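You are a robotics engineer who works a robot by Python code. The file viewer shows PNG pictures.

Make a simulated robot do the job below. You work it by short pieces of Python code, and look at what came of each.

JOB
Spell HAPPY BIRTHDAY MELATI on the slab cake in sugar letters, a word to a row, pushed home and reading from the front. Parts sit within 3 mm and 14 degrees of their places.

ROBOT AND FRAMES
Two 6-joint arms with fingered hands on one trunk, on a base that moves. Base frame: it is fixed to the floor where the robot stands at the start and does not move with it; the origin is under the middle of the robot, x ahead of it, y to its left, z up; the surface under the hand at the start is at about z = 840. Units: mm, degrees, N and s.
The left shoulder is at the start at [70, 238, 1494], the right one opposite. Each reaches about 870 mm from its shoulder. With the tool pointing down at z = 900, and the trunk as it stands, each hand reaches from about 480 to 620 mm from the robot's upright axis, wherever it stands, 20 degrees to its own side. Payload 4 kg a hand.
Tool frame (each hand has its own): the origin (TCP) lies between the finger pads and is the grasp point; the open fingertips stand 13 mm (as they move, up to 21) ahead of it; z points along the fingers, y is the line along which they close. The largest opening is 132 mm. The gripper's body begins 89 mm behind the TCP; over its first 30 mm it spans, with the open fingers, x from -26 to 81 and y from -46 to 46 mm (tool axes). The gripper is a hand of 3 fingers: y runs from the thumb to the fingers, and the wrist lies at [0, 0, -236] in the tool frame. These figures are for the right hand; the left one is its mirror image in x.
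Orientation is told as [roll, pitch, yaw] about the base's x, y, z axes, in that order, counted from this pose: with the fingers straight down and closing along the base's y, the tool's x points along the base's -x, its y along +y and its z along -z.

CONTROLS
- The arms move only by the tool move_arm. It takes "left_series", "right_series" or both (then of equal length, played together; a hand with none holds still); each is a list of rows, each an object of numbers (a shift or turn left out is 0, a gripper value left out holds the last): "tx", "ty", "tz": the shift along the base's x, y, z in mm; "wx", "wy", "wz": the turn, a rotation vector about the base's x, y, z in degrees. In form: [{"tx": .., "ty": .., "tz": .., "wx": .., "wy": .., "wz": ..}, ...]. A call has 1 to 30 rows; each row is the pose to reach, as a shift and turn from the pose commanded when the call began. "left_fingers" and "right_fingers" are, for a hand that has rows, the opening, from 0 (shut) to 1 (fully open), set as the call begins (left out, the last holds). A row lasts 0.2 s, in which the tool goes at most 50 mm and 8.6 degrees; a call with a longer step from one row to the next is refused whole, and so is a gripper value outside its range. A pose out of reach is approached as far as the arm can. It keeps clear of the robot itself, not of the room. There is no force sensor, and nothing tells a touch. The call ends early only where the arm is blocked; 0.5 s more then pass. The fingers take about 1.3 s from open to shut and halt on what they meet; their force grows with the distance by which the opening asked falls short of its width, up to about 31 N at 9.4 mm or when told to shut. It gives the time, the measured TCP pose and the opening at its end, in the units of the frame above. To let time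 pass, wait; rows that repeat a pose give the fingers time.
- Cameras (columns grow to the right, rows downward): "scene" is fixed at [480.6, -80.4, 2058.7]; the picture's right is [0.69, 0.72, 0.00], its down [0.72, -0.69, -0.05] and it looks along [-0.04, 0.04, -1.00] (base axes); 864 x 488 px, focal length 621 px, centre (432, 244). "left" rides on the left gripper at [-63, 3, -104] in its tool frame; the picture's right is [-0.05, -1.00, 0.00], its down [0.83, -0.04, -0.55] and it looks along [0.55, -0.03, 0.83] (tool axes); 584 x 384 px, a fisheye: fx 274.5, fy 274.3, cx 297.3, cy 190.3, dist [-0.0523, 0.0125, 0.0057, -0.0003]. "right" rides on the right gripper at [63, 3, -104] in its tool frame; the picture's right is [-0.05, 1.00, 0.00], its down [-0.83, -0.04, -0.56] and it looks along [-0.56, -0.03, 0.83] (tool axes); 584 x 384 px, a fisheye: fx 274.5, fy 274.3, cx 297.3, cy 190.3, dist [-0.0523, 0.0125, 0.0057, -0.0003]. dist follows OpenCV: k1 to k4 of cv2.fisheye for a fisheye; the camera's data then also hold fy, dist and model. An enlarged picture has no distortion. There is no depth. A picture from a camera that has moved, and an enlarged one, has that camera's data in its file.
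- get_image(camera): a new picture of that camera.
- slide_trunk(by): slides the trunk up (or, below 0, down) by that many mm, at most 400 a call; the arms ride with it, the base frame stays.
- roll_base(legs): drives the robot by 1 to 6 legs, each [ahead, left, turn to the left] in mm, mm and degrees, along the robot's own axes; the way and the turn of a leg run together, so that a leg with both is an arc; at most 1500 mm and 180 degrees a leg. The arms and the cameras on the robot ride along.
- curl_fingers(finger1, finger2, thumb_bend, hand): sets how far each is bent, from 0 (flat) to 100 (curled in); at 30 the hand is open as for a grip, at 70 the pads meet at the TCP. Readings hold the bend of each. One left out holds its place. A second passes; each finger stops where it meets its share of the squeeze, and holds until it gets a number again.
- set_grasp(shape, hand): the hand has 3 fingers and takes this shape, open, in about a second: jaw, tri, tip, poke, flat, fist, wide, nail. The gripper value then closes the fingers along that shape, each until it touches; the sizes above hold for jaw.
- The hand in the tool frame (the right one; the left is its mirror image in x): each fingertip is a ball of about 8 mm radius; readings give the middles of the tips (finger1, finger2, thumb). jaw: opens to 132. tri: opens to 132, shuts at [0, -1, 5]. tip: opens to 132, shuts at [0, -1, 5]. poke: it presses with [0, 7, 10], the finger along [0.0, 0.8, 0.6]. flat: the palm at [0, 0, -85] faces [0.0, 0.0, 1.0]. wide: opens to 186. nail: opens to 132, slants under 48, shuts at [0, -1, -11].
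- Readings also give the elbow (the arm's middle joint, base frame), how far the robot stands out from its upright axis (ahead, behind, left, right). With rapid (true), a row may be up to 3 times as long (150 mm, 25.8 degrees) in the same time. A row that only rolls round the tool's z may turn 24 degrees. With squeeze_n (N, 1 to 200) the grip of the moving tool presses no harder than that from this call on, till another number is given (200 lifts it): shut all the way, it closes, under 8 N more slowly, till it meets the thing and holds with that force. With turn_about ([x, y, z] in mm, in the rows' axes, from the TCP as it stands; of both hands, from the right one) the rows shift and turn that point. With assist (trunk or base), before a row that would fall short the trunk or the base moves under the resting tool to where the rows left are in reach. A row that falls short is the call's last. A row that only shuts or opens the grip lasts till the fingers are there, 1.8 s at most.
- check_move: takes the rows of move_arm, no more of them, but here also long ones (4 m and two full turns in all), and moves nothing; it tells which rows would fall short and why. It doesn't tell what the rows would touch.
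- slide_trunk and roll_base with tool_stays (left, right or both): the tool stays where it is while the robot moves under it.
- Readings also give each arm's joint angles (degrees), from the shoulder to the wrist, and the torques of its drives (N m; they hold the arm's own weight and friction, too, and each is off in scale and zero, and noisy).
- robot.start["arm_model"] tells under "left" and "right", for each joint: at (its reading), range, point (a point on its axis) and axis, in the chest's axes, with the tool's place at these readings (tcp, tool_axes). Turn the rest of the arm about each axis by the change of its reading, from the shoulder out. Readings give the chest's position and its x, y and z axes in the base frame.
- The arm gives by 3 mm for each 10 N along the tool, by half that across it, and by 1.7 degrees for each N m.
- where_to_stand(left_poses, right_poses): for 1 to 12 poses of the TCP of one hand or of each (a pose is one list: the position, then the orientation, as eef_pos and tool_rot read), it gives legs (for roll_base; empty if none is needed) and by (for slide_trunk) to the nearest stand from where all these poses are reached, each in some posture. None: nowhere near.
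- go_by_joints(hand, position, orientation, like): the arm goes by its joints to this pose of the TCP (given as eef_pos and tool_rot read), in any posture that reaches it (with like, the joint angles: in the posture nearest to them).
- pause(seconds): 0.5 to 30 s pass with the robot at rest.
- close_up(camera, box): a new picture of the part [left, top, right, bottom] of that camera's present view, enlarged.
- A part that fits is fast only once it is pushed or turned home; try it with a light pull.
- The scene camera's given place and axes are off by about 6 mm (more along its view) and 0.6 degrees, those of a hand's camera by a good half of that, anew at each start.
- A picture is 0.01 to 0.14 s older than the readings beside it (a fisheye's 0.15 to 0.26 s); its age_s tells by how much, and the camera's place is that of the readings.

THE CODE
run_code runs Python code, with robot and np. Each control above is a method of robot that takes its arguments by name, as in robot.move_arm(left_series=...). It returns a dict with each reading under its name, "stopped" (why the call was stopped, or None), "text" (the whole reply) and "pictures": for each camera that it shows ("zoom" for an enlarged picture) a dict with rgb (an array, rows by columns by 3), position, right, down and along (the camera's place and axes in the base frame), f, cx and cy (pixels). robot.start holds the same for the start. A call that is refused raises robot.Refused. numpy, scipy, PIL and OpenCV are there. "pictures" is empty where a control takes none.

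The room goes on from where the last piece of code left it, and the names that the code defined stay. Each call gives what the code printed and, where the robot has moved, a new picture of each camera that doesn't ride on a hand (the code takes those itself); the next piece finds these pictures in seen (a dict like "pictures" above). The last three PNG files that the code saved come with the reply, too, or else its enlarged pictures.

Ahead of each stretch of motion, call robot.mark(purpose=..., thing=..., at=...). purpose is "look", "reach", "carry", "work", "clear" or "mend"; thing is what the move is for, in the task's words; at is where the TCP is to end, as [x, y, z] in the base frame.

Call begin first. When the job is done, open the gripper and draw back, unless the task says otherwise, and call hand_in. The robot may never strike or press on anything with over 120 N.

Request:
begin()

```text
The code runs in /workdir/runs/start0.
time: 0.0
left_eef_pos: [423.2, 593.7, 1122.5]
left_tool_rot: [0.0, 0.1, -0.1]
left_gripper_width: 131.8
left_shape: jaw
left_bend: [30.0, 30.0, 30.0]
left_fingertips: [[-11.3, 74.8, 5.5], [11.3, 73.7, 5.2], [0.2, -74.8, 4.2]]
left_joint angles: [4.1, 65.9, 0.0, 83.1, 65.6, -91.1, 83.7]
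left_joint torques: [10.43, 9.41, -0.77, 3.69, -0.06, 0.02, -0.24]
left_elbow: [109.1, 529.1, 1365.8]
right_eef_pos: [598.1, -166.1, 1069.0]
right_tool_rot: [-0.1, 0.1, 0.0]
right_gripper_width: 132.0
right_shape: jaw
right_bend: [30.0, 30.0, 30.0]
right_fingertips: [[11.7, 74.3, 4.2], [-12.2, 74.3, 5.0], [0.1, -74.9, 3.6]]
right_joint angles: [36.6, -8.8, 0.0, 67.6, -7.2, -104.4, -86.6]
right_joint torques: [12.48, -1.77, -0.71, 5.58, -0.03, -0.11, -0.01]
right_elbow: [280.4, -189.0, 1254.2]
trunk travel left (down, up): [-940.0, 0.0]
robot x, y, heading: [-2.2, -0.6, 0.1]
stands out: [638.0, 235.0, 677.0, 298.0]
chest position: [3.5, 2.4, 1494.3]
chest axes: [[1.0, 0.0, -0.0026], [0.0, 1.0, -0.0015], [0.0026, 0.0015, 1.0]]
at 0 s; pictures: scene
```

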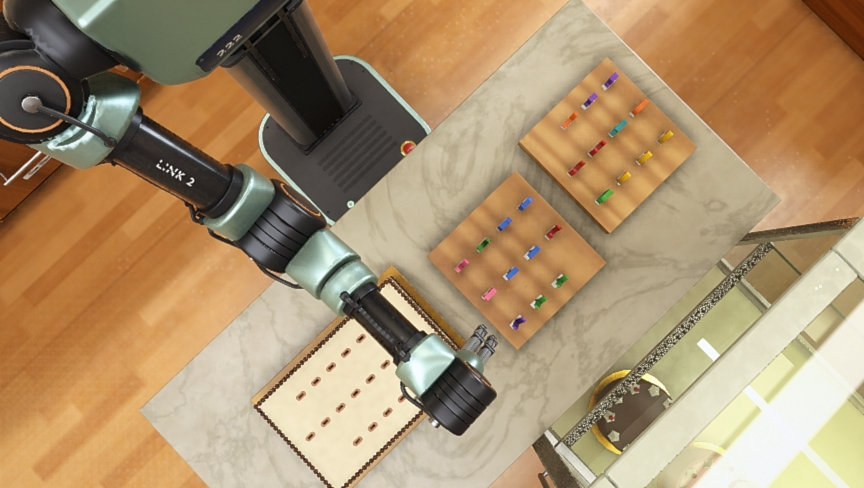

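```python
import numpy as np, cv2
from PIL import Image
print(robot.start.keys())
print({k:v for k,v in robot.start.items() if k not in('pictures','text')})
s=robot.get_image(camera='scene')
print({k:v for k,v in s['pictures']['scene'].items() if k!='rgb'})
a=robot.close_up(camera='scene',box=[420,160,620,360])
b=robot.close_up(camera='scene',box=[510,45,710,245])
c=robot.close_up(camera='scene',box=[240,255,490,488])
print({k:(v if k!='rgb' else v.shape) for k,v in a['pictures']['zoom'].items()})
```

```text
dict_keys(['stopped', 'text', 'time', 'left_eef_pos', 'left_tool_rot', 'left_gripper_width', 'left_shape', 'left_bend', 'left_fingertips', 'left_joint angles', 'left_joint torques', 'left_elbow', 'right_eef_pos', 'right_tool_rot', 'right_gripper_width', 'right_shape', 'right_bend', 'right_fingertips', 'right_joint angles', 'right_joint torques', 'right_elbow', 'trunk travel left (down, up)', 'robot x, y, heading', 'stands out', 'chest position', 'chest axes', 'pictures', 'arm_model'])
{'stopped': None, 'time': 0.0, 'left_eef_pos': [423.2, 593.7, 1122.5], 'left_tool_rot': [0.0, 0.1, -0.1], 'left_gripper_width': 131.8, 'left_shape': 'jaw', 'left_bend': [30.0, 30.0, 30.0], 'left_fingertips': [[-11.3, 74.8, 5.5], [11.3, 73.7, 5.2], [0.2, -74.8, 4.2]], 'left_joint angles': [4.1, 65.9, 0.0, 83.1, 65.6, -91.1, 83.7], 'left_joint torques': [10.43, 9.41, -0.77, 3.69, -0.06, 0.02, -0.24], 'left_elbow': [109.1, 529.1, 1365.8], 'right_eef_pos': [598.1, -166.1, 1069.0], 'right_tool_rot': [-0.1, 0.1, 0.0], 'right_gripper_width': 132.0, 'right_shape': 'jaw', 'right_bend': [30.0, 30.0, 30.0], 'right_fingertips': [[11.7, 74.3, 4.2], [-12.2, 74.3, 5.0], [0.1, -74.9, 3.6]], 'right_joint angles': [36.6, -8.8, 0.0, 67.6, -7.2, -104.4, -86.6], 'right_joint torques': [12.48, -1.77, -0.71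, 5.58, -0.03, -0.11, -0.01], 'right_elbow': [280.4, -189.0, 1254.2], 'trunk travel left (down, up)': [-940.0, 0.0], 'robot x, y, heading': [-2.2, -0.6, 0.1], 'stands out': [638.0, 235.0, 677.0, 298.0], 'chest position': [3.5, 2.4, 1494.3], 'chest axes': [[1.0, 0.0, -0.0026], [0.0, 1.0, -0.0015], [0.0026, 0.0015, 1.0]], 'arm_model': {'left': {'at': [4.07, 65.91, 0.0, 83.09, 65.6, -91.15, 83.67], 'range': [[-66.0, 170.0], [-23.0, 147.0], [0.0, 0.0], [2.0, 144.0], [-164.0, 164.0], [-115.0, 115.0], [-172.0, 172.0]], 'point': [[66.2, 165.7, 0.9], [66.2, 235.5, 1.0], [69.1, 323.3, -38.1], [105.6, 528.3, -126.9], [203.3, 566.5, -136.8], [416.4, 590.0, -131.6], [416.6, 590.2, -186.6]], 'axis': [[0.0, -1.0, -0.0015], [0.9973, -0.0001, 0.0736], [0.0, 0.0, 0.0], [0.0671, -0.4068, -0.911], [-0.9937, -0.1098, -0.0242], [0.1098, -0.9939, -0.0015], [-0.004, -0.0019, 1.0]], 'slides': [False, False, False, False, False, False, False], 'tcp': [417.4, 590.5, -367.9], 'tool_axes': [[-1.0, 0.0004, -0.004], [0.0004, 1.0, 0.0019], [0.004, 0.0019, -1.0]]}, 'right': {'at': [36.63, -8.76, 0.0, 67.63, -7.23, -104.39, -86.58], 'range': [[-66.0, 170.0], [-23.0, 147.0], [0.0, 0.0], [2.0, 144.0], [-164.0, 164.0], [-115.0, 115.0], [-172.0, 172.0]], 'point': [[66.2, -170.1, 0.4], [66.2, -239.9, 0.3], [123.1, -225.1, -75.8], [279.8, -190.7, -235.5], [384.6, -180.7, -238.7], [591.8, -168.3, -184.6], [592.0, -168.2, -239.6]], 'axis': [[0.0, -1.0, -0.0015], [-0.8009, 0.0009, -0.5988], [0.0, 0.0, 0.0], [0.0912, -0.9882, -0.1234], [0.9659, 0.0576, 0.2525], [0.0599, -0.9982, -0.0017], [0.0041, 0.0019, -1.0]], 'slides': [False, False, False, False, False, False, False], 'tcp': [592.7, -167.8, -420.9], 'tool_axes': [[-1.0, -0.0002, -0.0041], [-0.0002, 1.0, 0.0019], [0.0041, 0.0019, -1.0]]}}}
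{'position': array([ 480.6,  -80.4, 2058.7]), 'right': array([0.6888, 0.725 , 0.    ]), 'down': array([ 0.7239, -0.6878, -0.0541]), 'along': array([-0.0392,  0.0373, -0.9985]), 'f': 620.6, 'cx': 432.0, 'cy': 244.0, 'age_s': 0.111}
{'position': array([ 480.6,  -80.4, 2058.7]), 'right': array([0.6888, 0.725 , 0.    ]), 'down': array([ 0.7239, -0.6878, -0.0541]), 'along': array([-0.0392,  0.0373, -0.9985]), 'f': 1514.4, 'cx': 217.3, 'cy': 205.0, 'age_s': 0.111, 'rgb': (488, 864, 3)}
at 0 s; pictures: 003_zoom.png, 004_zoom.png, 005_zoom.png
```

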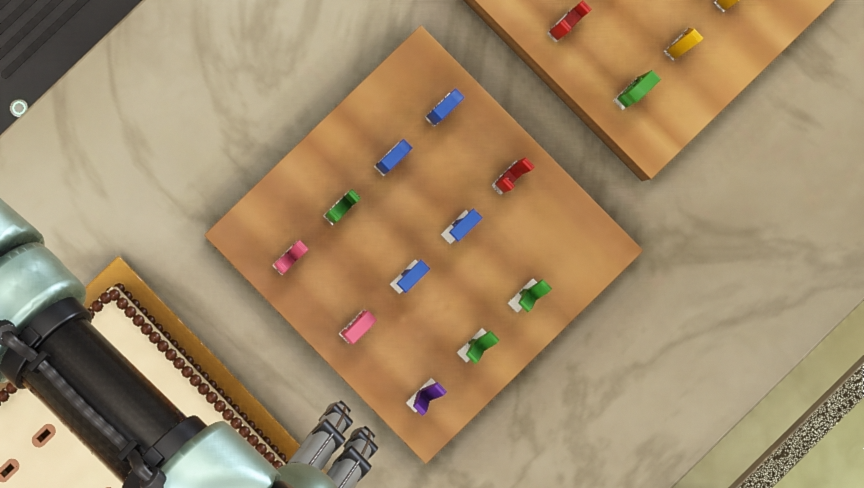

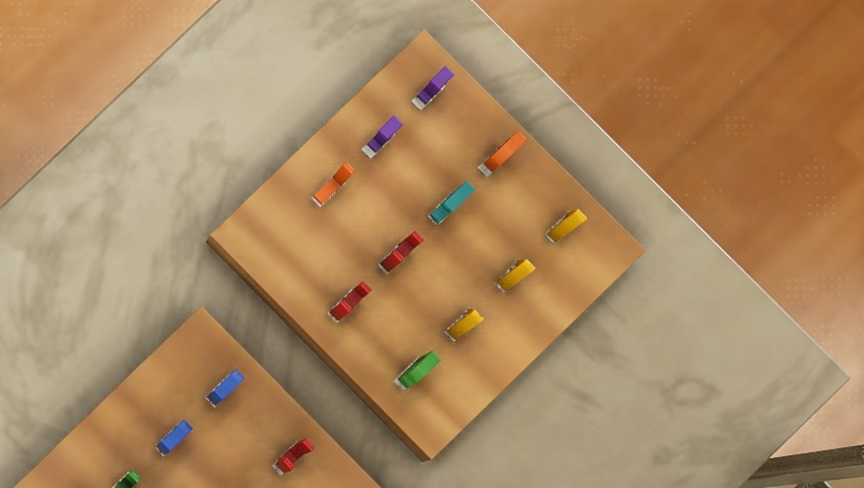

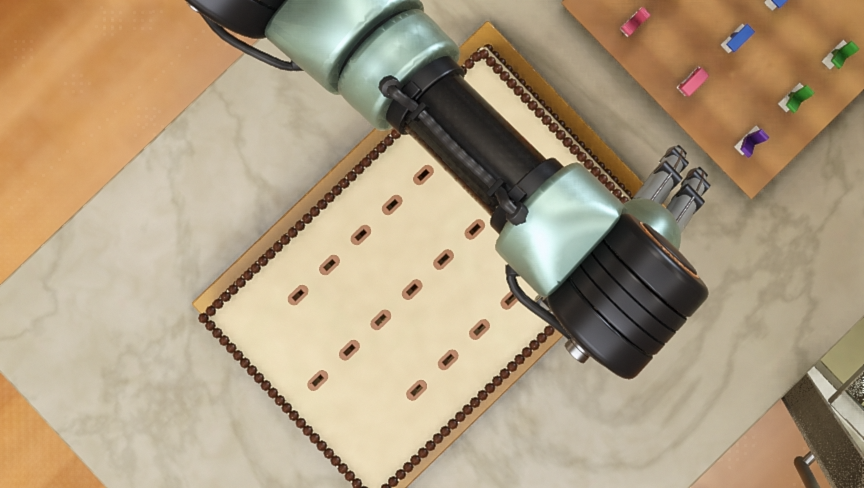

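```python
import os
for cam in ['left','right']:
    r=robot.get_image(camera=cam)
    p=r['pictures'][cam]
    print({k:(v if k!='rgb' else v.shape) for k,v in p.items()})
    Image.fromarray(p['rgb']).resize((1168,768),Image.LANCZOS).save(f'{cam}0.png')
print(os.listdir('.'))
```

```text
{'position': array([ 487.6,  597.7, 1225.2]), 'right': array([ 5.000e-02, -9.988e-01,  9.000e-04]), 'down': array([-0.8298, -0.0411,  0.5564]), 'along': array([-0.5557, -0.0285, -0.8309]), 'f': 274.5, 'cx': 297.3, 'cy': 190.3, 'fy': 274.3, 'dist': array([-0.0523,  0.0125,  0.0057, -0.0003]), 'model': 'fisheye', 'age_s': 0.205, 'rgb': (384, 584, 3)}
{'position': array([ 534.9, -161.1, 1173.3]), 'right': array([ 0.0521,  0.9987, -0.002 ]), 'down': array([ 0.8305, -0.0423,  0.5554]), 'along': array([ 0.5546, -0.0306, -0.8316]), 'f': 274.5, 'cx': 297.3, 'cy': 190.3, 'fy': 274.3, 'dist': array([-0.0523,  0.0125,  0.0057, -0.0003]), 'model': 'fisheye', 'age_s': 0.17, 'rgb': (384, 584, 3)}
['now.json', '.link', 'left0.png', '.new', '.mark', '.shown', 'right0.png', 'printed.txt', 'pics']
at 0 s; pictures: left0.png, right0.png
```

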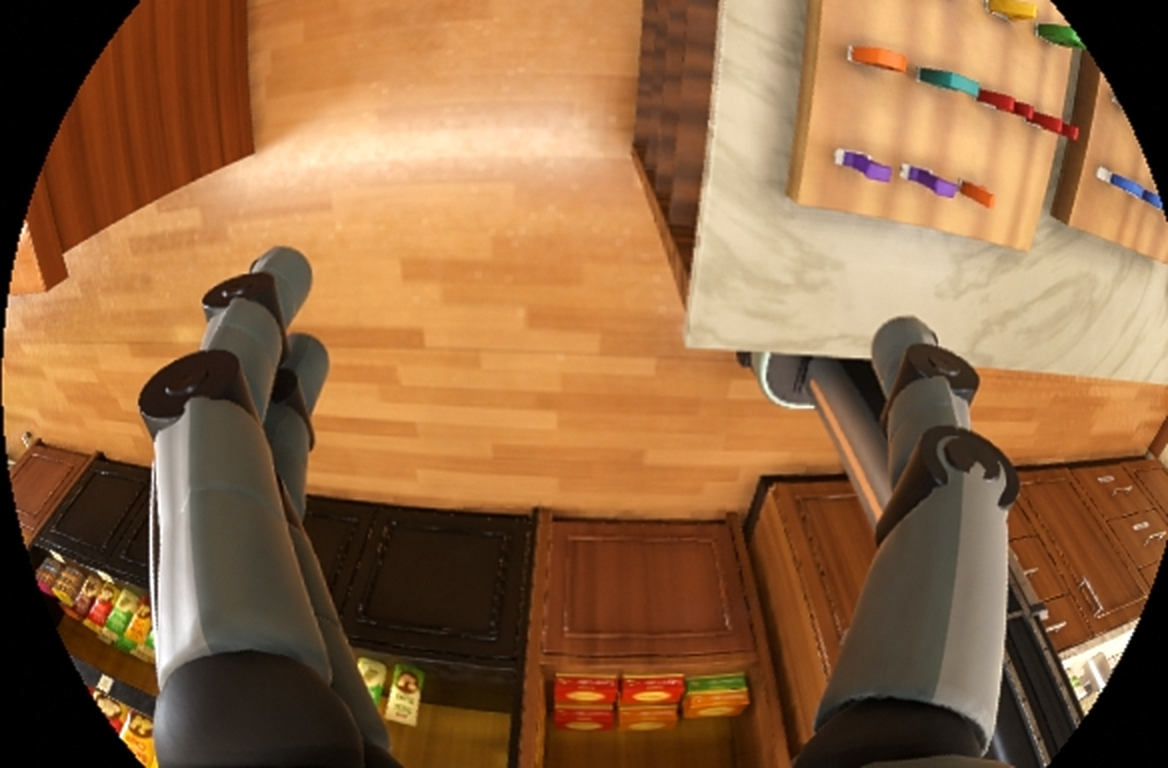

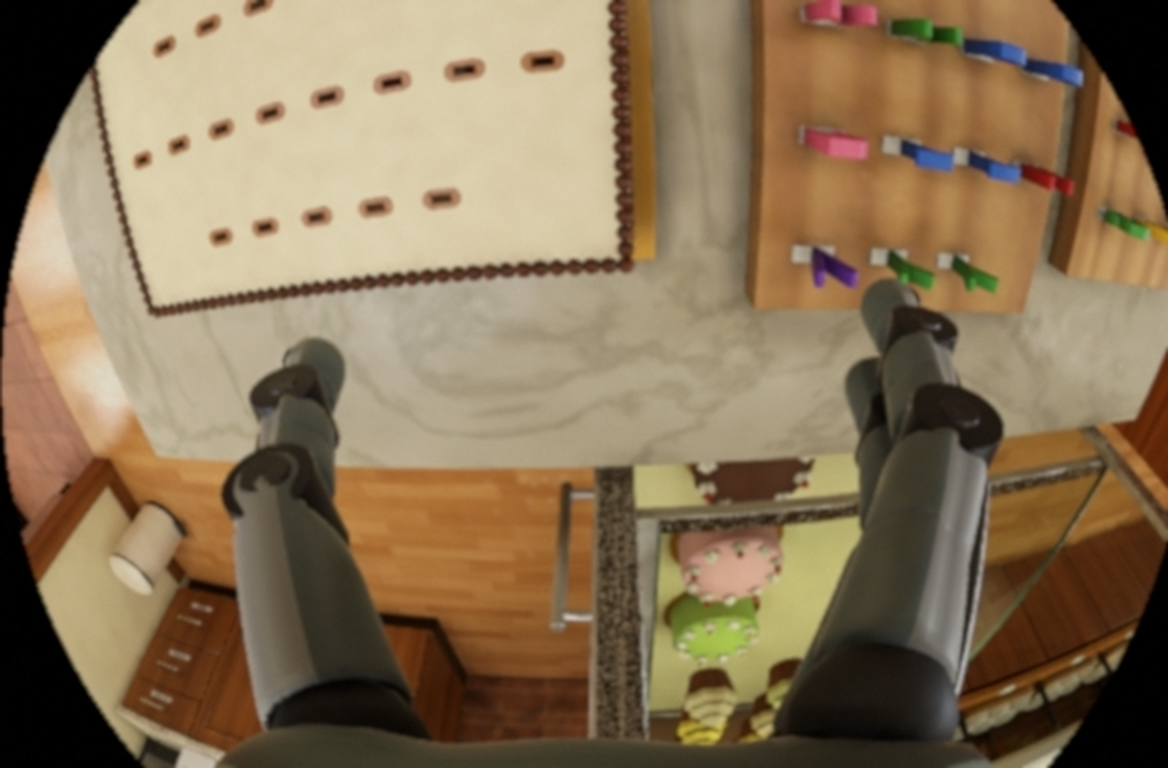

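```python
a=robot.close_up(camera='right',box=[380,0,584,160])
b=robot.close_up(camera='left',box=[400,0,584,130])
c=robot.close_up(camera='right',box=[150,0,300,120])
for x in (a,b,c): print({k:(v if k!='rgb' else v.shape) for k,v in x['pictures']['zoom'].items()})
```

```text
{'position': array([ 534.9, -161.1, 1173.3]), 'right': array([ 0.0521,  0.9987, -0.002 ]), 'down': array([ 0.8305, -0.0423,  0.5554]), 'along': array([ 0.5546, -0.0306, -0.8316]), 'f': 287.8, 'cx': -33.3, 'cy': 617.0, 'age_s': 0.17, 'rgb': (584, 584, 3)}
{'position': array([ 487.6,  597.7, 1225.2]), 'right': array([ 5.000e-02, -9.988e-01,  9.000e-04]), 'down': array([-0.8298, -0.0411,  0.5564]), 'along': array([-0.5557, -0.0285, -0.8309]), 'f': 306.2, 'cx': -72.8, 'cy': 656.4, 'age_s': 0.205, 'rgb': (584, 584, 3)}
{'position': array([ 534.9, -161.1, 1173.3]), 'right': array([ 0.0521,  0.9987, -0.002 ]), 'down': array([ 0.8305, -0.0423,  0.5554]), 'along': array([ 0.5546, -0.0306, -0.8316]), 'f': 737.0, 'cx': 574.8, 'cy': 760.4, 'age_s': 0.17, 'rgb': (584, 584, 3)}
at 0 s; pictures: 008_zoom.png, 009_zoom.png, 010_zoom.png
```

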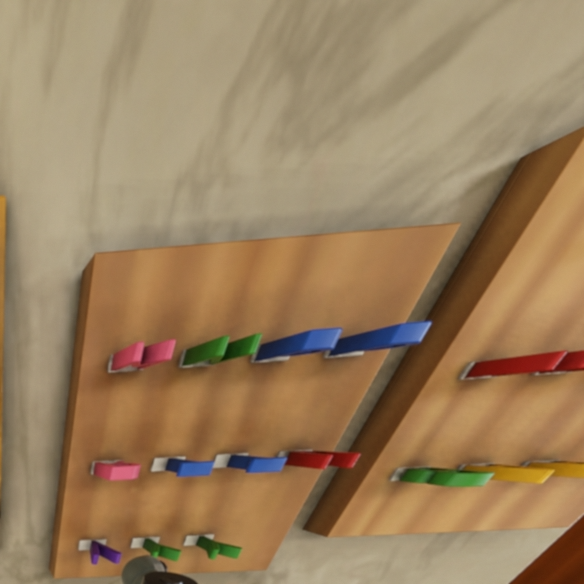

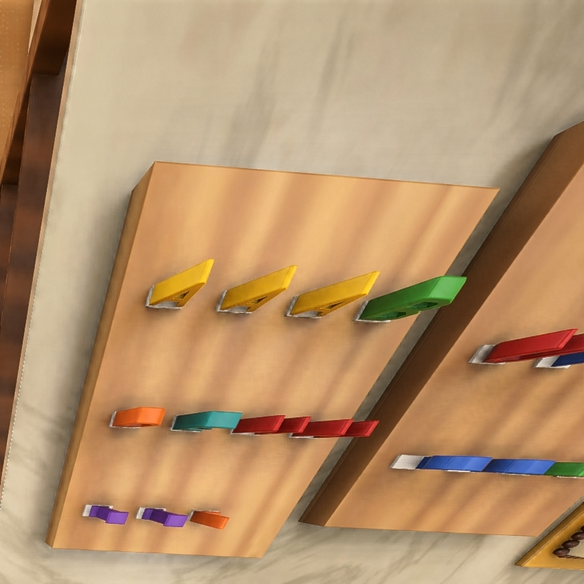

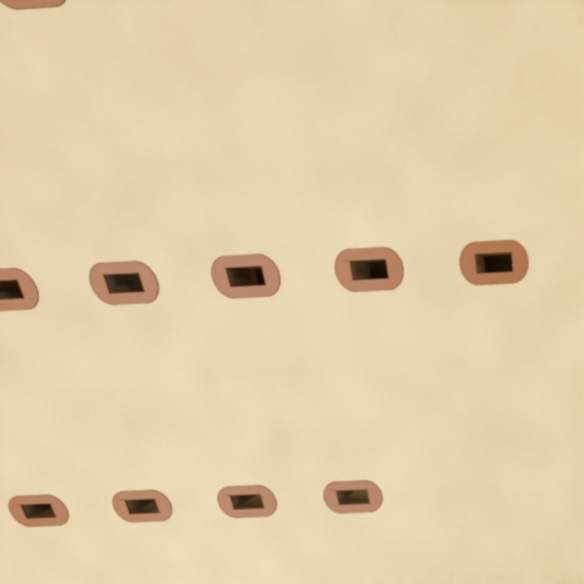

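```python
from scipy.spatial.transform import Rotation as Rot
def camR(p):
    R=np.array([p['right'],p['down'],p['along']],float).T
    u,_,vt=np.linalg.svd(R); return u@vt
def proj(p,X):
    X=np.asarray(X,float); sh=X.shape[:-1]; X=X.reshape(-1,3)
    c=(X-p['position'])@camR(p)
    if p.get('model')=='fisheye':
        r=np.hypot(c[:,0],c[:,1]); th=np.arctan2(r,c[:,2]); k=p['dist']
        td=th*(1+k[0]*th**2+k[1]*th**4+k[2]*th**6+k[3]*th**8)
        s=td/np.maximum(r,1e-9)
        uv=np.c_[p['f']*c[:,0]*s+p['cx'],p['fy']*c[:,1]*s+p['cy']]
    else:
        uv=np.c_[p['f']*c[:,0]/c[:,2]+p['cx'],p['f']*c[:,1]/c[:,2]+p['cy']]
    return uv.reshape(*sh,2)
def ray(p,uv):
    uv=np.asarray(uv,float).reshape(-1,2)
    if p.get('model')=='fisheye':
        a=(uv[:,0]-p['cx'])/p['f']; b=(uv[:,1]-p['cy'])/p['fy']; td=np.hypot(a,b); th=td.copy(); k=p['dist']
        for i in range(20):
            th=td/(1+k[0]*th**2+k[1]*th**4+k[2]*th**6+k[3]*th**8)
        s=np.sin(th)/np.maximum(td,1e-9); d=np.c_[a*s,b*s,np.cos(th)]
    else:
        d=np.c_[(uv[:,0]-p['cx'])/p['f'],(uv[:,1]-p['cy'])/p['f'],np.ones(len(uv))]
        d/=np.linalg.norm(d,axis=1)[:,None]
    return d@camR(p).T
def onz(p,uv,z):
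    d=ray(p,uv); t=(z-p['position'][2])/d[:,2]; return p['position']+d*t[:,None]
def onx(p,uv,x):
    d=ray(p,uv); t=(x-p['position'][0])/d[:,0]; return p['position']+d*t[:,None]
def tri(obs):
    A=np.zeros((3,3)); b=np.zeros(3)
    for p,uv in obs:
        d=ray(p,uv)[0]; M=np.eye(3)-np.outer(d,d); A+=M; b+=M@p['position']
    X=np.linalg.solve(A,b)
    return X,[np.linalg.norm(np.cross(X-p['position'],ray(p,uv)[0])) for p,uv in obs]
def rect(p,xr,yr,z,s=2):
    # top view: up=+x, right=-y
    xs=np.arange(xr[1],xr[0],-1/s); ys=np.arange(yr[1],yr[0],-1/s)
    Y,X=np.meshgrid(ys,xs); P=np.stack([X,Y,np.full_like(X,z)],-1)
    uv=proj(p,P).astype(np.float32)
    return cv2.remap(p['rgb'],uv[...,0]-0.5,uv[...,1]-0.5,cv2.INTER_CUBIC)
S0=robot.get_image(camera='scene')['pictures']['scene']
R0=robot.get_image(camera='right')['pictures']['right']
L0=robot.get_image(camera='left')['pictures']['left']
# rough triangulation
print('far slot1',tri([(S0,(387.5,412)),(R0,(187.5,103.5))]))
for nm,a,b in [('rack1 far corner',(520,350),(378,154)),('cake far left..',(252,403),(0,0))][:1]:
    print(nm,tri([(S0,a),(R0,b)]))
print('mid last',tri([(S0,(310.7,436.5)),(R0,(71.5,80))]))
print('far last',tri([(S0,(357.7,441)),(R0,(110.5,118.5))]))
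print('rack2 near left corner',tri([(S0,(607,57.5)),(L0,(399,102))]))
print('table corner',tri([(S0,(573,-2)),(L0,(343,173))]))
im=rect(S0,(300,900),(-650,600),870,1.2)
Image.fromarray(im).save('top.png')
```

```text
far slot1 (array([ 616.44731938, -326.6938095 ,  808.07627146]), [np.float64(3.7193333360555547), np.float64(3.7193333360553353)])
rack1 far corner (array([703.38524483, -54.60604782, 834.30605011]), [np.float64(2.260366980042661), np.float64(2.2603669800427677)])
mid last (array([ 534.40335902, -437.83406251,  915.44656956]), [np.float64(3.297791260071894), np.float64(3.2977912600720694)])
far last (array([ 597.83855223, -382.02764268,  917.86232481]), [np.float64(4.265598487867931), np.float64(4.2655984878680835)])
rack2 near left corner (array([406.52766791, 456.65072274, 881.73899484]), [np.float64(0.8646133282651766), np.float64(0.8646133282651978)])
table corner (array([268.78048565, 511.3840272 , 840.95923422]), [np.float64(0.4155364939524562), np.float64(0.4155364939525021)])
at 0 s; pictures: top.png
```

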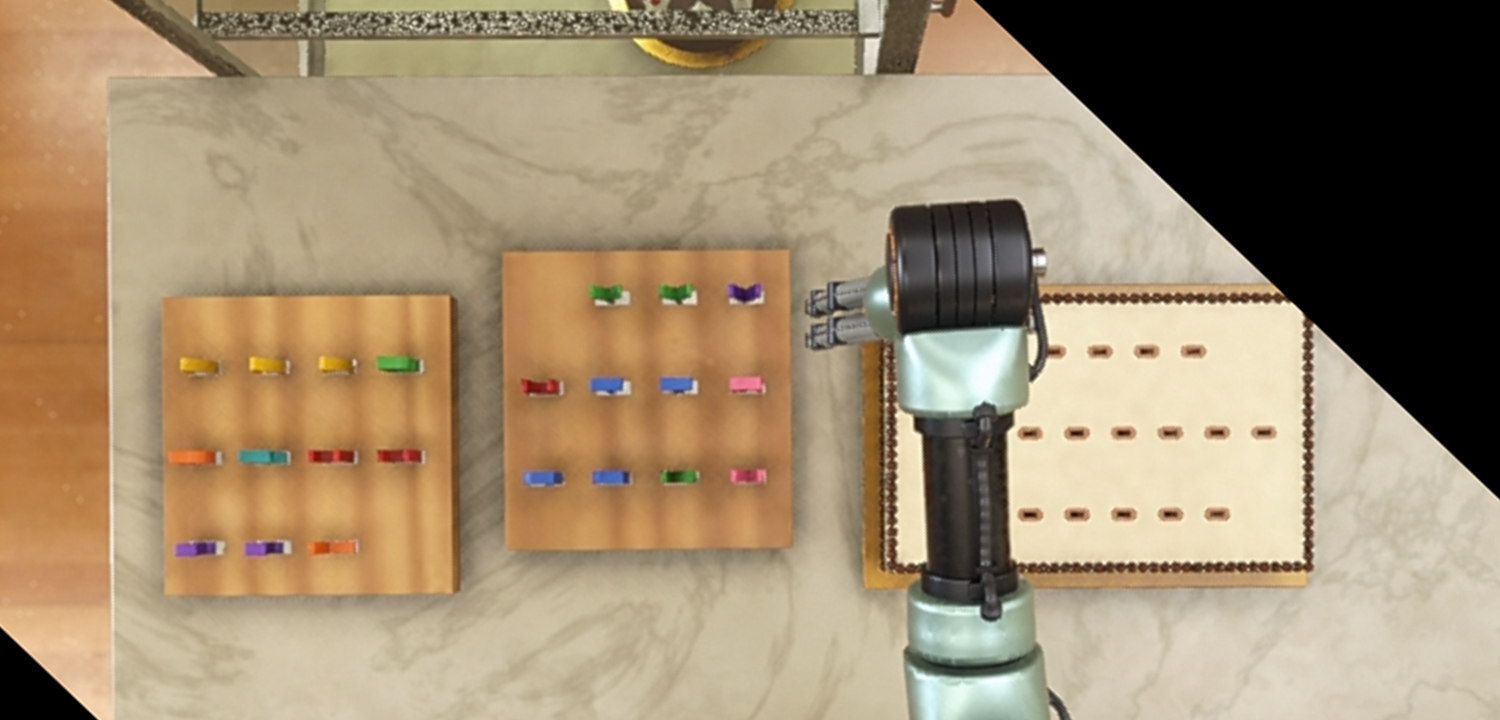

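```python
def zoom(cam,box): return robot.close_up(camera=cam,box=[int(round(v)) for v in box])['pictures']['zoom']
def mosaic(cam,P,xr,yr,z,s,tile=(140,80),step=(110,60)):
    xs=np.arange(xr[1],xr[0],-1/s); ys=np.arange(yr[1],yr[0],-1/s)
    Y,X=np.meshgrid(ys,xs); W=np.stack([X,Y,np.full_like(X,z)],-1)
    uv=proj(P,W); out=np.zeros(W.shape,np.uint8); best=np.full(X.shape,1e9)
    H_,W_=P['rgb'].shape[:2]
    u0,v0=uv.reshape(-1,2).min(0); u1,v1=uv.reshape(-1,2).max(0)
    u0=max(u0,0);v0=max(v0,0);u1=min(u1,W_);v1=min(v1,H_)
    for u in np.arange(u0,u1,step[0]):
        for v in np.arange(v0,v1,step[1]):
            uu=min(u,W_-tile[0]); vv=min(v,H_-tile[1])
            cu,cv_=uu+tile[0]/2,vv+tile[1]/2
            d=np.maximum(abs(uv[...,0]-cu)/tile[0],abs(uv[...,1]-cv_)/tile[1])
            m=(d<0.5)&(d<best)
            if m.sum()<10: continue
            Z=zoom(cam,[uu,vv,uu+tile[0],vv+tile[1]])
            q=proj(Z,W).astype(np.float32)
            im=cv2.remap(Z['rgb'],q[...,0]-0.5,q[...,1]-0.5,cv2.INTER_CUBIC)
            out[m]=im[m]; best[m]=d[m]
    return out
m1=mosaic('scene',S0,(470,690),(-60,180),875,5)
m2=mosaic('scene',S0,(410,630),(220,480),875,5)
Image.fromarray(m1).save('m1.png');Image.fromarray(m2).save('m2.png')
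```

```text
at 0 s; pictures: m1.png, m2.png
```

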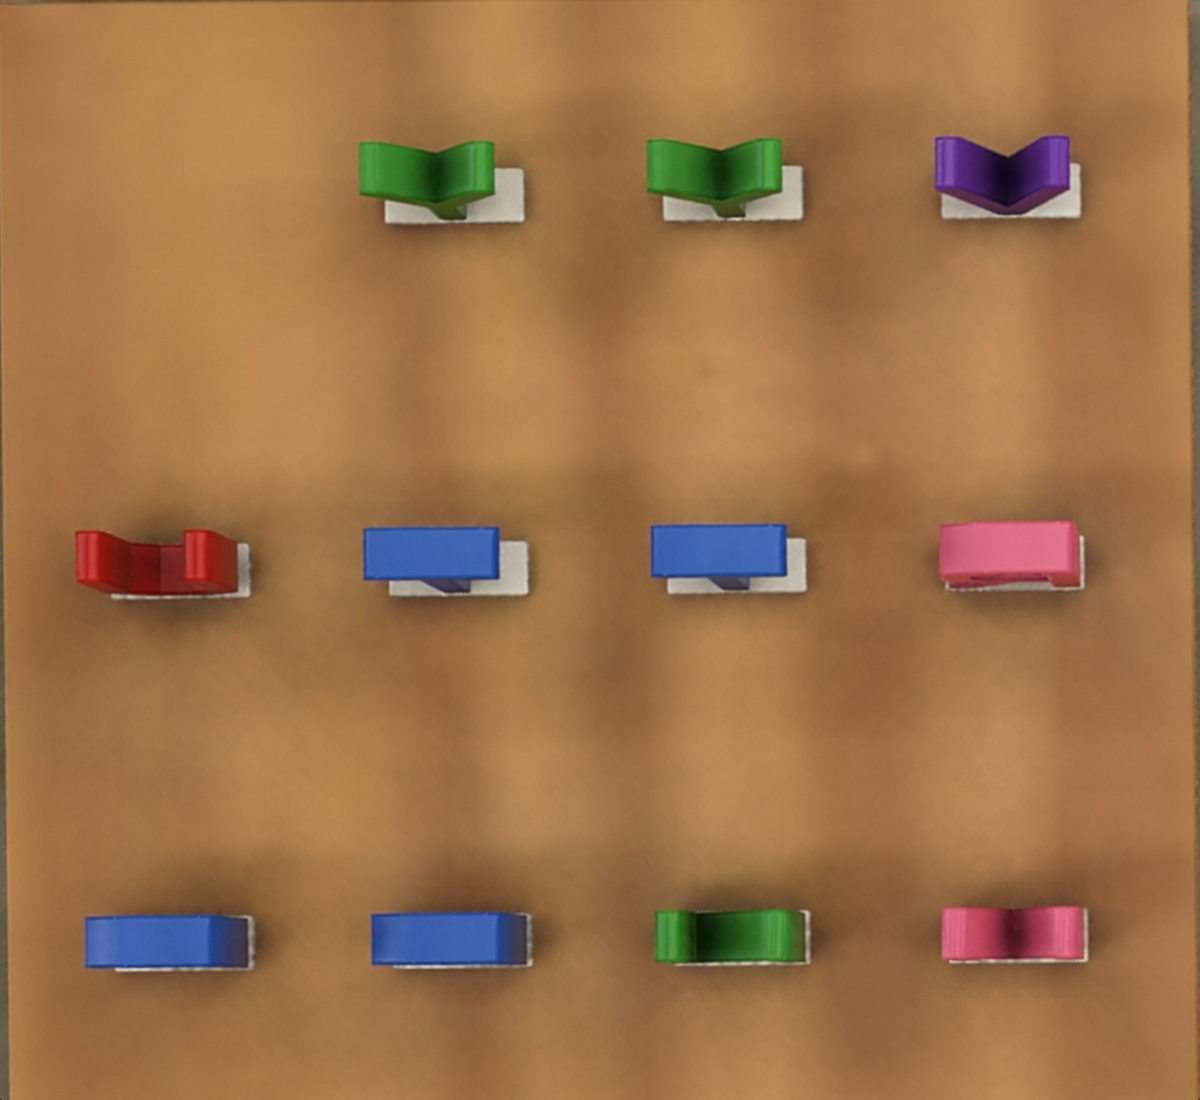

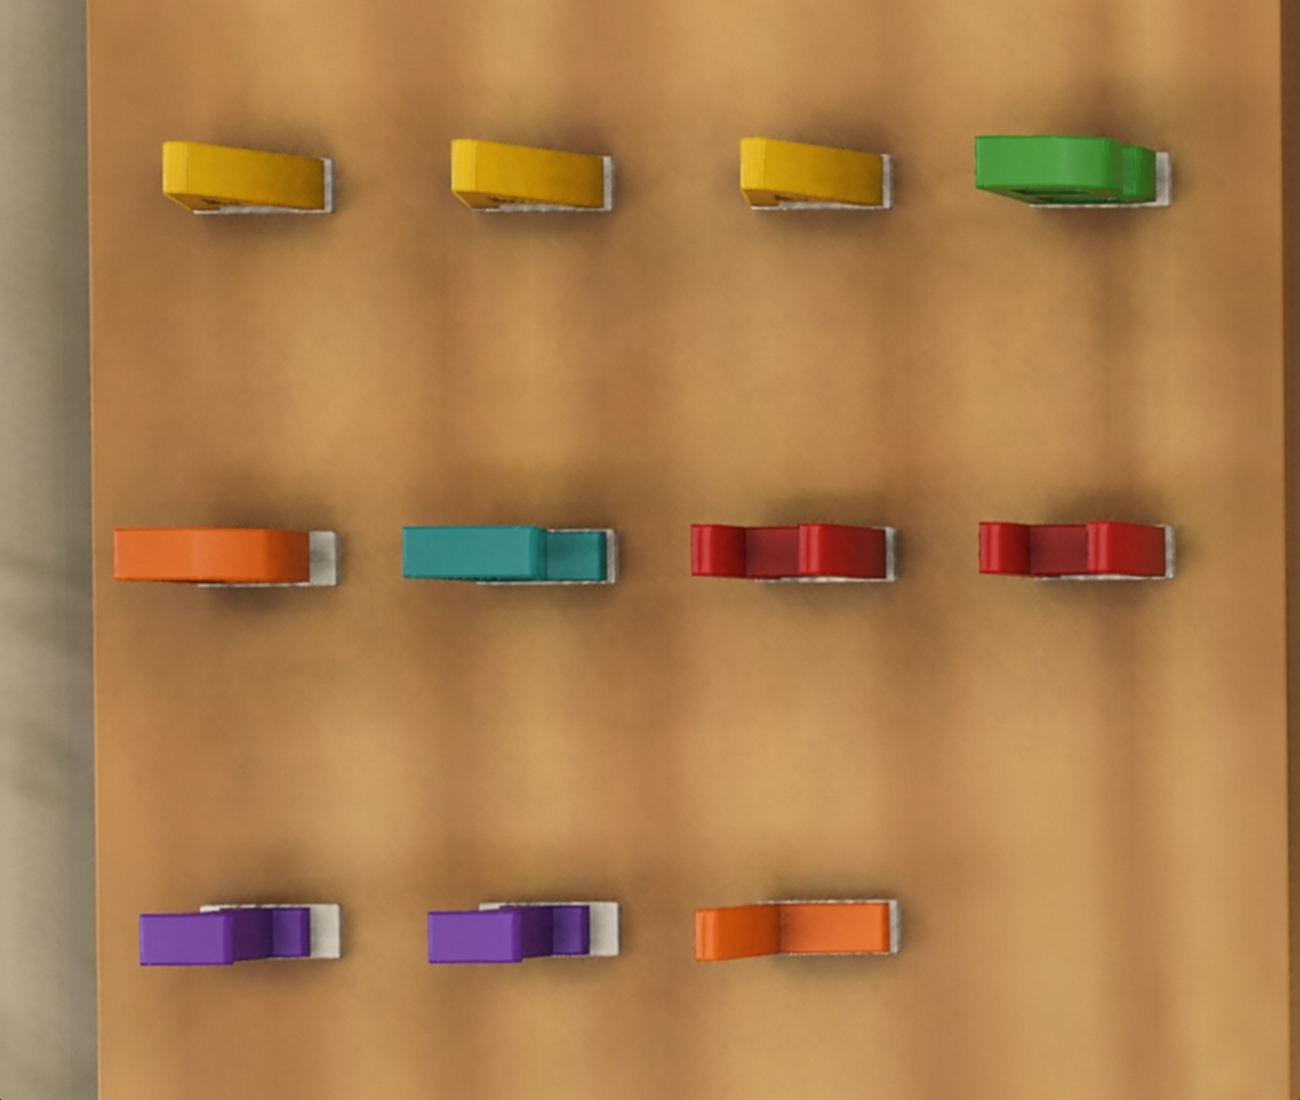

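```python
a=zoom('scene',[240,40,460,240])
b=zoom('left',[310,60,450,240])
c=zoom('right',[385,50,505,160])
for nm,z in zip('abc',(a,b,c)):
    Image.fromarray(z['rgb']).resize((z['rgb'].shape[1]*3//2,z['rgb'].shape[0]*3//2),Image.LANCZOS).save(f'z{nm}.png')
ZA,ZB,ZC=a,b,c
```

```text
at 0 s; pictures: za.png, zb.png, zc.png
```

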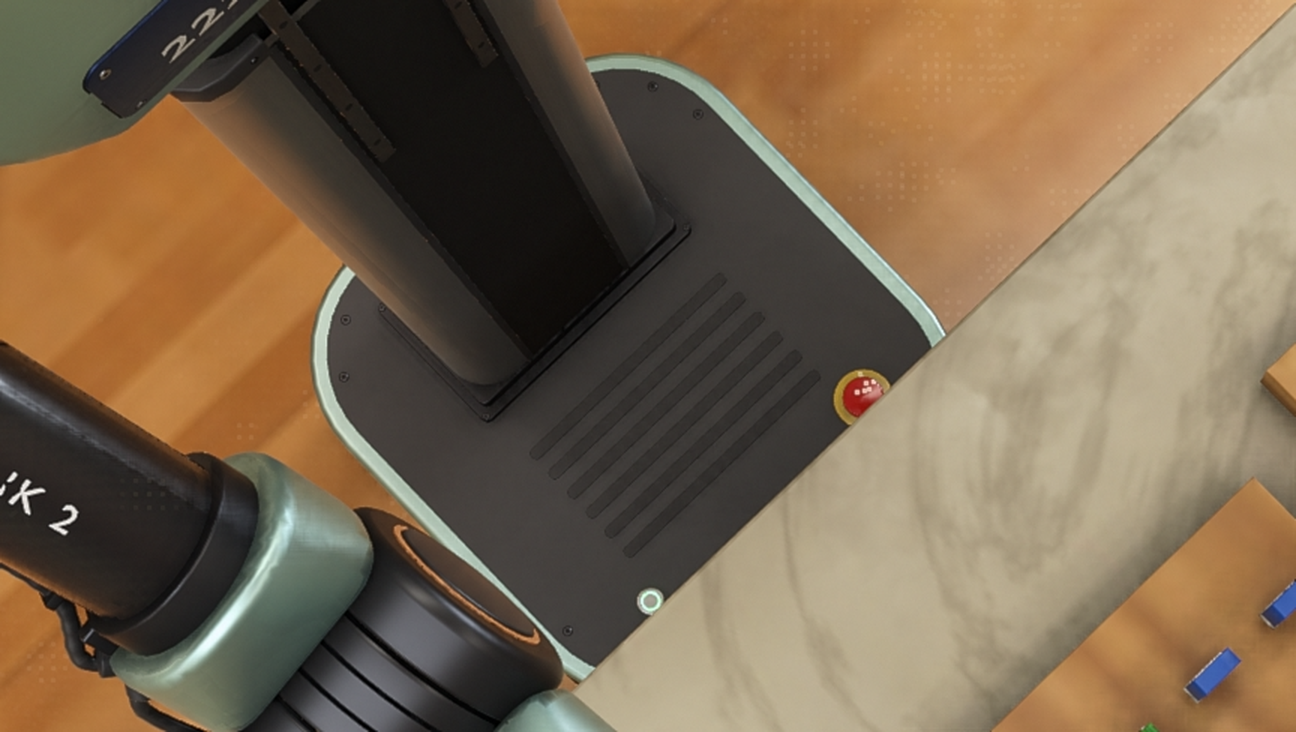

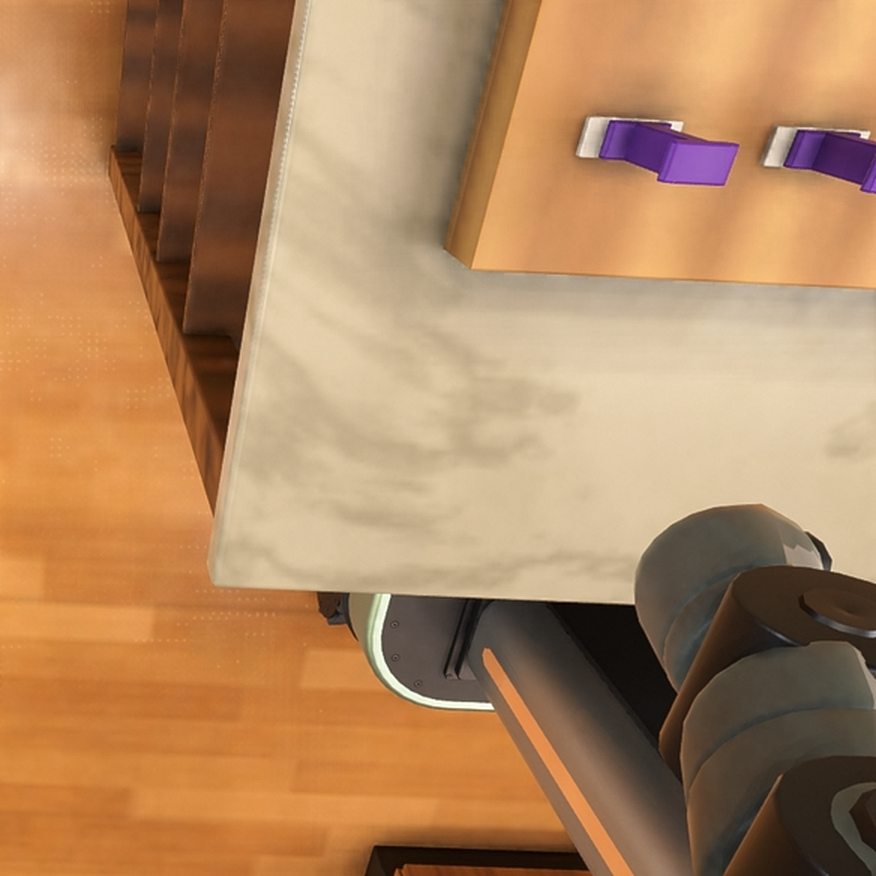

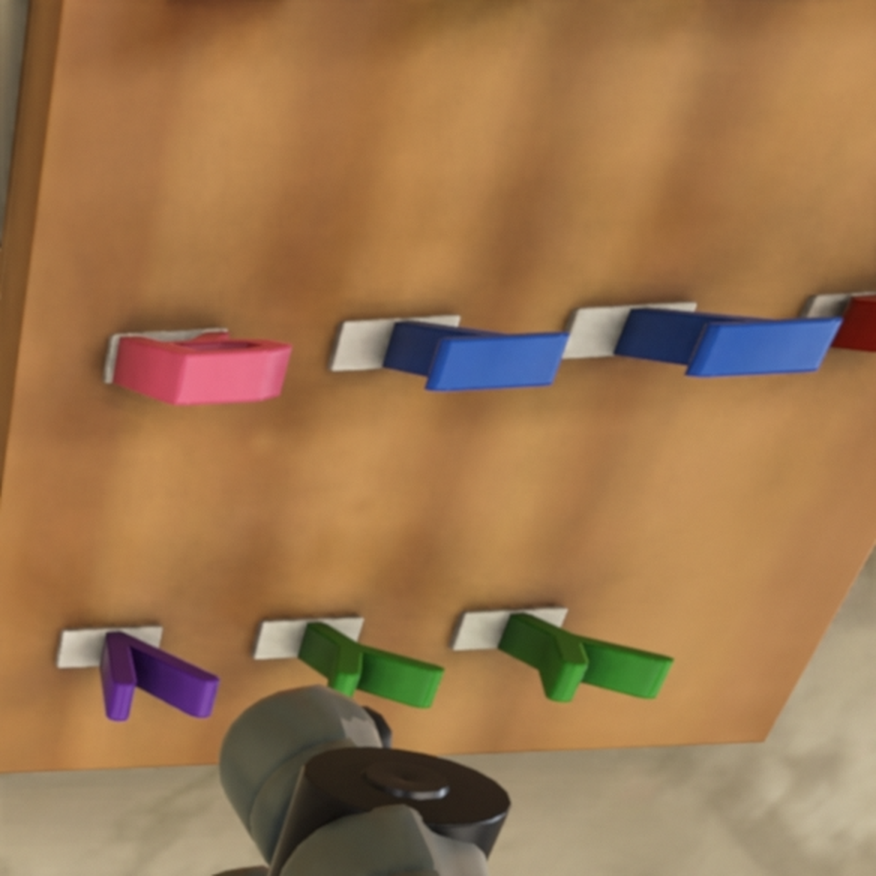

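```python
print('panel at floor',onz(ZB,np.array([[110,148],[140,152],[110,175]])/1.5,0))
print('table corner',onz(ZB,np.array([[215,585]])/1.5,840))
for z in (150,200,250,300):
    print(z,onz(ZA,np.array([[312,350],[400,510],[800,195],[945,338],[580,683],[620,55],[345,266]])/1.5,z)[:,:2].round().tolist())
# letter heights: rack1 with scene mosaics m1 (z=875 plane) and ZC
def m_ray(xr,yr,z,s,uv):
    X=np.array([xr[1]-uv[1]/s,yr[1]-uv[0]/s,z]); return (S0,proj(S0,X))
def M1(uv): return m_ray((470,690),(-60,180),875,5,uv)
def M2(uv): return m_ray((410,630),(220,480),875,5,uv)
print('T1 foot far right',tri([M1((806,539)),(ZC,np.array((338,370))/1.5)]))
print('T1 foot near right',tri([M1((806,592)),(ZC,np.array((345,321))/1.5)]))
print('T1 foot near left',tri([M1((668,592)),(ZC,np.array((459,317))/1.5)]))
print('T1 top far right',tri([M1((786,525)),(ZC,np.array((427,390))/1.5)]))
print('T1 top near right',tri([M1((786,576)),(ZC,np.array((441,337))/1.5)]))
print('T1 top near left',tri([M1((652,576)),(ZC,np.array((567,333))/1.5)]))
print('I foot near left..',tri([M2((201,906)),(ZB,np.array((588,116))/1.5)]))
print('I foot far right..',tri([M2((340,905)),(ZB,np.array((683,121))/1.5)]))
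print('I top near left..',tri([M2((140,965)),(ZB,np.array((662,183))/1.5)]))
print('I top far right..',tri([M2((232,913)),(ZB,np.array((738,143))/1.5)]))
im=rect(S0,(-400,500),(-600,1500),0,0.6); Image.fromarray(im).save('floor.png')
im=rect(L0,(-1500,900),(-900,1900),0,0.4); Image.fromarray(im).save('floorL.png')
```

```text
panel at floor [[302.927427   505.63036099   0.        ]
 [300.66851671 473.92831093   0.        ]
 [276.82652453 503.2627085    0.        ]]
table corner [[266.29300191 510.30300347 840.        ]]
150 [[-211.0, -168.0], [-59.0, -207.0], [-23.0, 224.0], [152.0, 228.0], [153.0, -197.0], [-217.0, 196.0], [-245.0, -99.0]]
200 [[-193.0, -166.0], [-45.0, -204.0], [-10.0, 216.0], [160.0, 220.0], [162.0, -194.0], [-199.0, 188.0], [-226.0, -99.0]]
250 [[-175.0, -164.0], [-31.0, -201.0], [3.0, 208.0], [169.0, 212.0], [170.0, -191.0], [-181.0, 181.0], [-207.0, -98.0]]
300 [[-157.0, -162.0], [-17.0, -197.0], [17.0, 200.0], [178.0, 204.0], [179.0, -188.0], [-163.0, 174.0], [-188.0, -98.0]]
T1 foot far right (array([583.18970844,  20.51654947, 855.52648673]), [np.float64(0.6850781580583752), np.float64(0.6850781580583906)])
T1 foot near right (array([572.4003029 ,  20.7830442 , 852.13884861]), [np.float64(0.9571820156522598), np.float64(0.9571820156522343)])
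T1 foot near left (array([572.49522459,  48.65952735, 854.31383492]), [np.float64(0.694763085154117), np.float64(0.6947630851541645)])
T1 top far right (array([582.85773761,  21.3204209 , 892.85491536]), [np.float64(0.5710893900682947), np.float64(0.5710893900680902)])
T1 top near right (array([572.43073599,  21.43432795, 891.64992816]), [np.float64(1.0450828199034958), np.float64(1.0450828199035211)])
T1 top near left (array([572.40355622,  47.45333022, 895.08147654]), [np.float64(0.798500769808221), np.float64(0.7985007698080211)])
I foot near left.. (array([450.1853083 , 435.87557582, 883.62764166]), [np.float64(1.1582668019799662), np.float64(1.1582668019799336)])
I foot far right.. (array([450.33903484, 408.22175841, 883.79974173]), [np.float64(1.1080096341214212), np.float64(1.1080096341214003)])
I top near left.. (array([439.8607173 , 430.05142362, 923.42328884]), [np.float64(1.0851697161831275), np.float64(1.0851697161833338)])
I top far right.. (array([449.91855467, 413.14185972, 921.78842308]), [np.float64(1.211341415482609), np.float64(1.2113414154827253)])
at 0 s; pictures: floor.png, floorL.png
```

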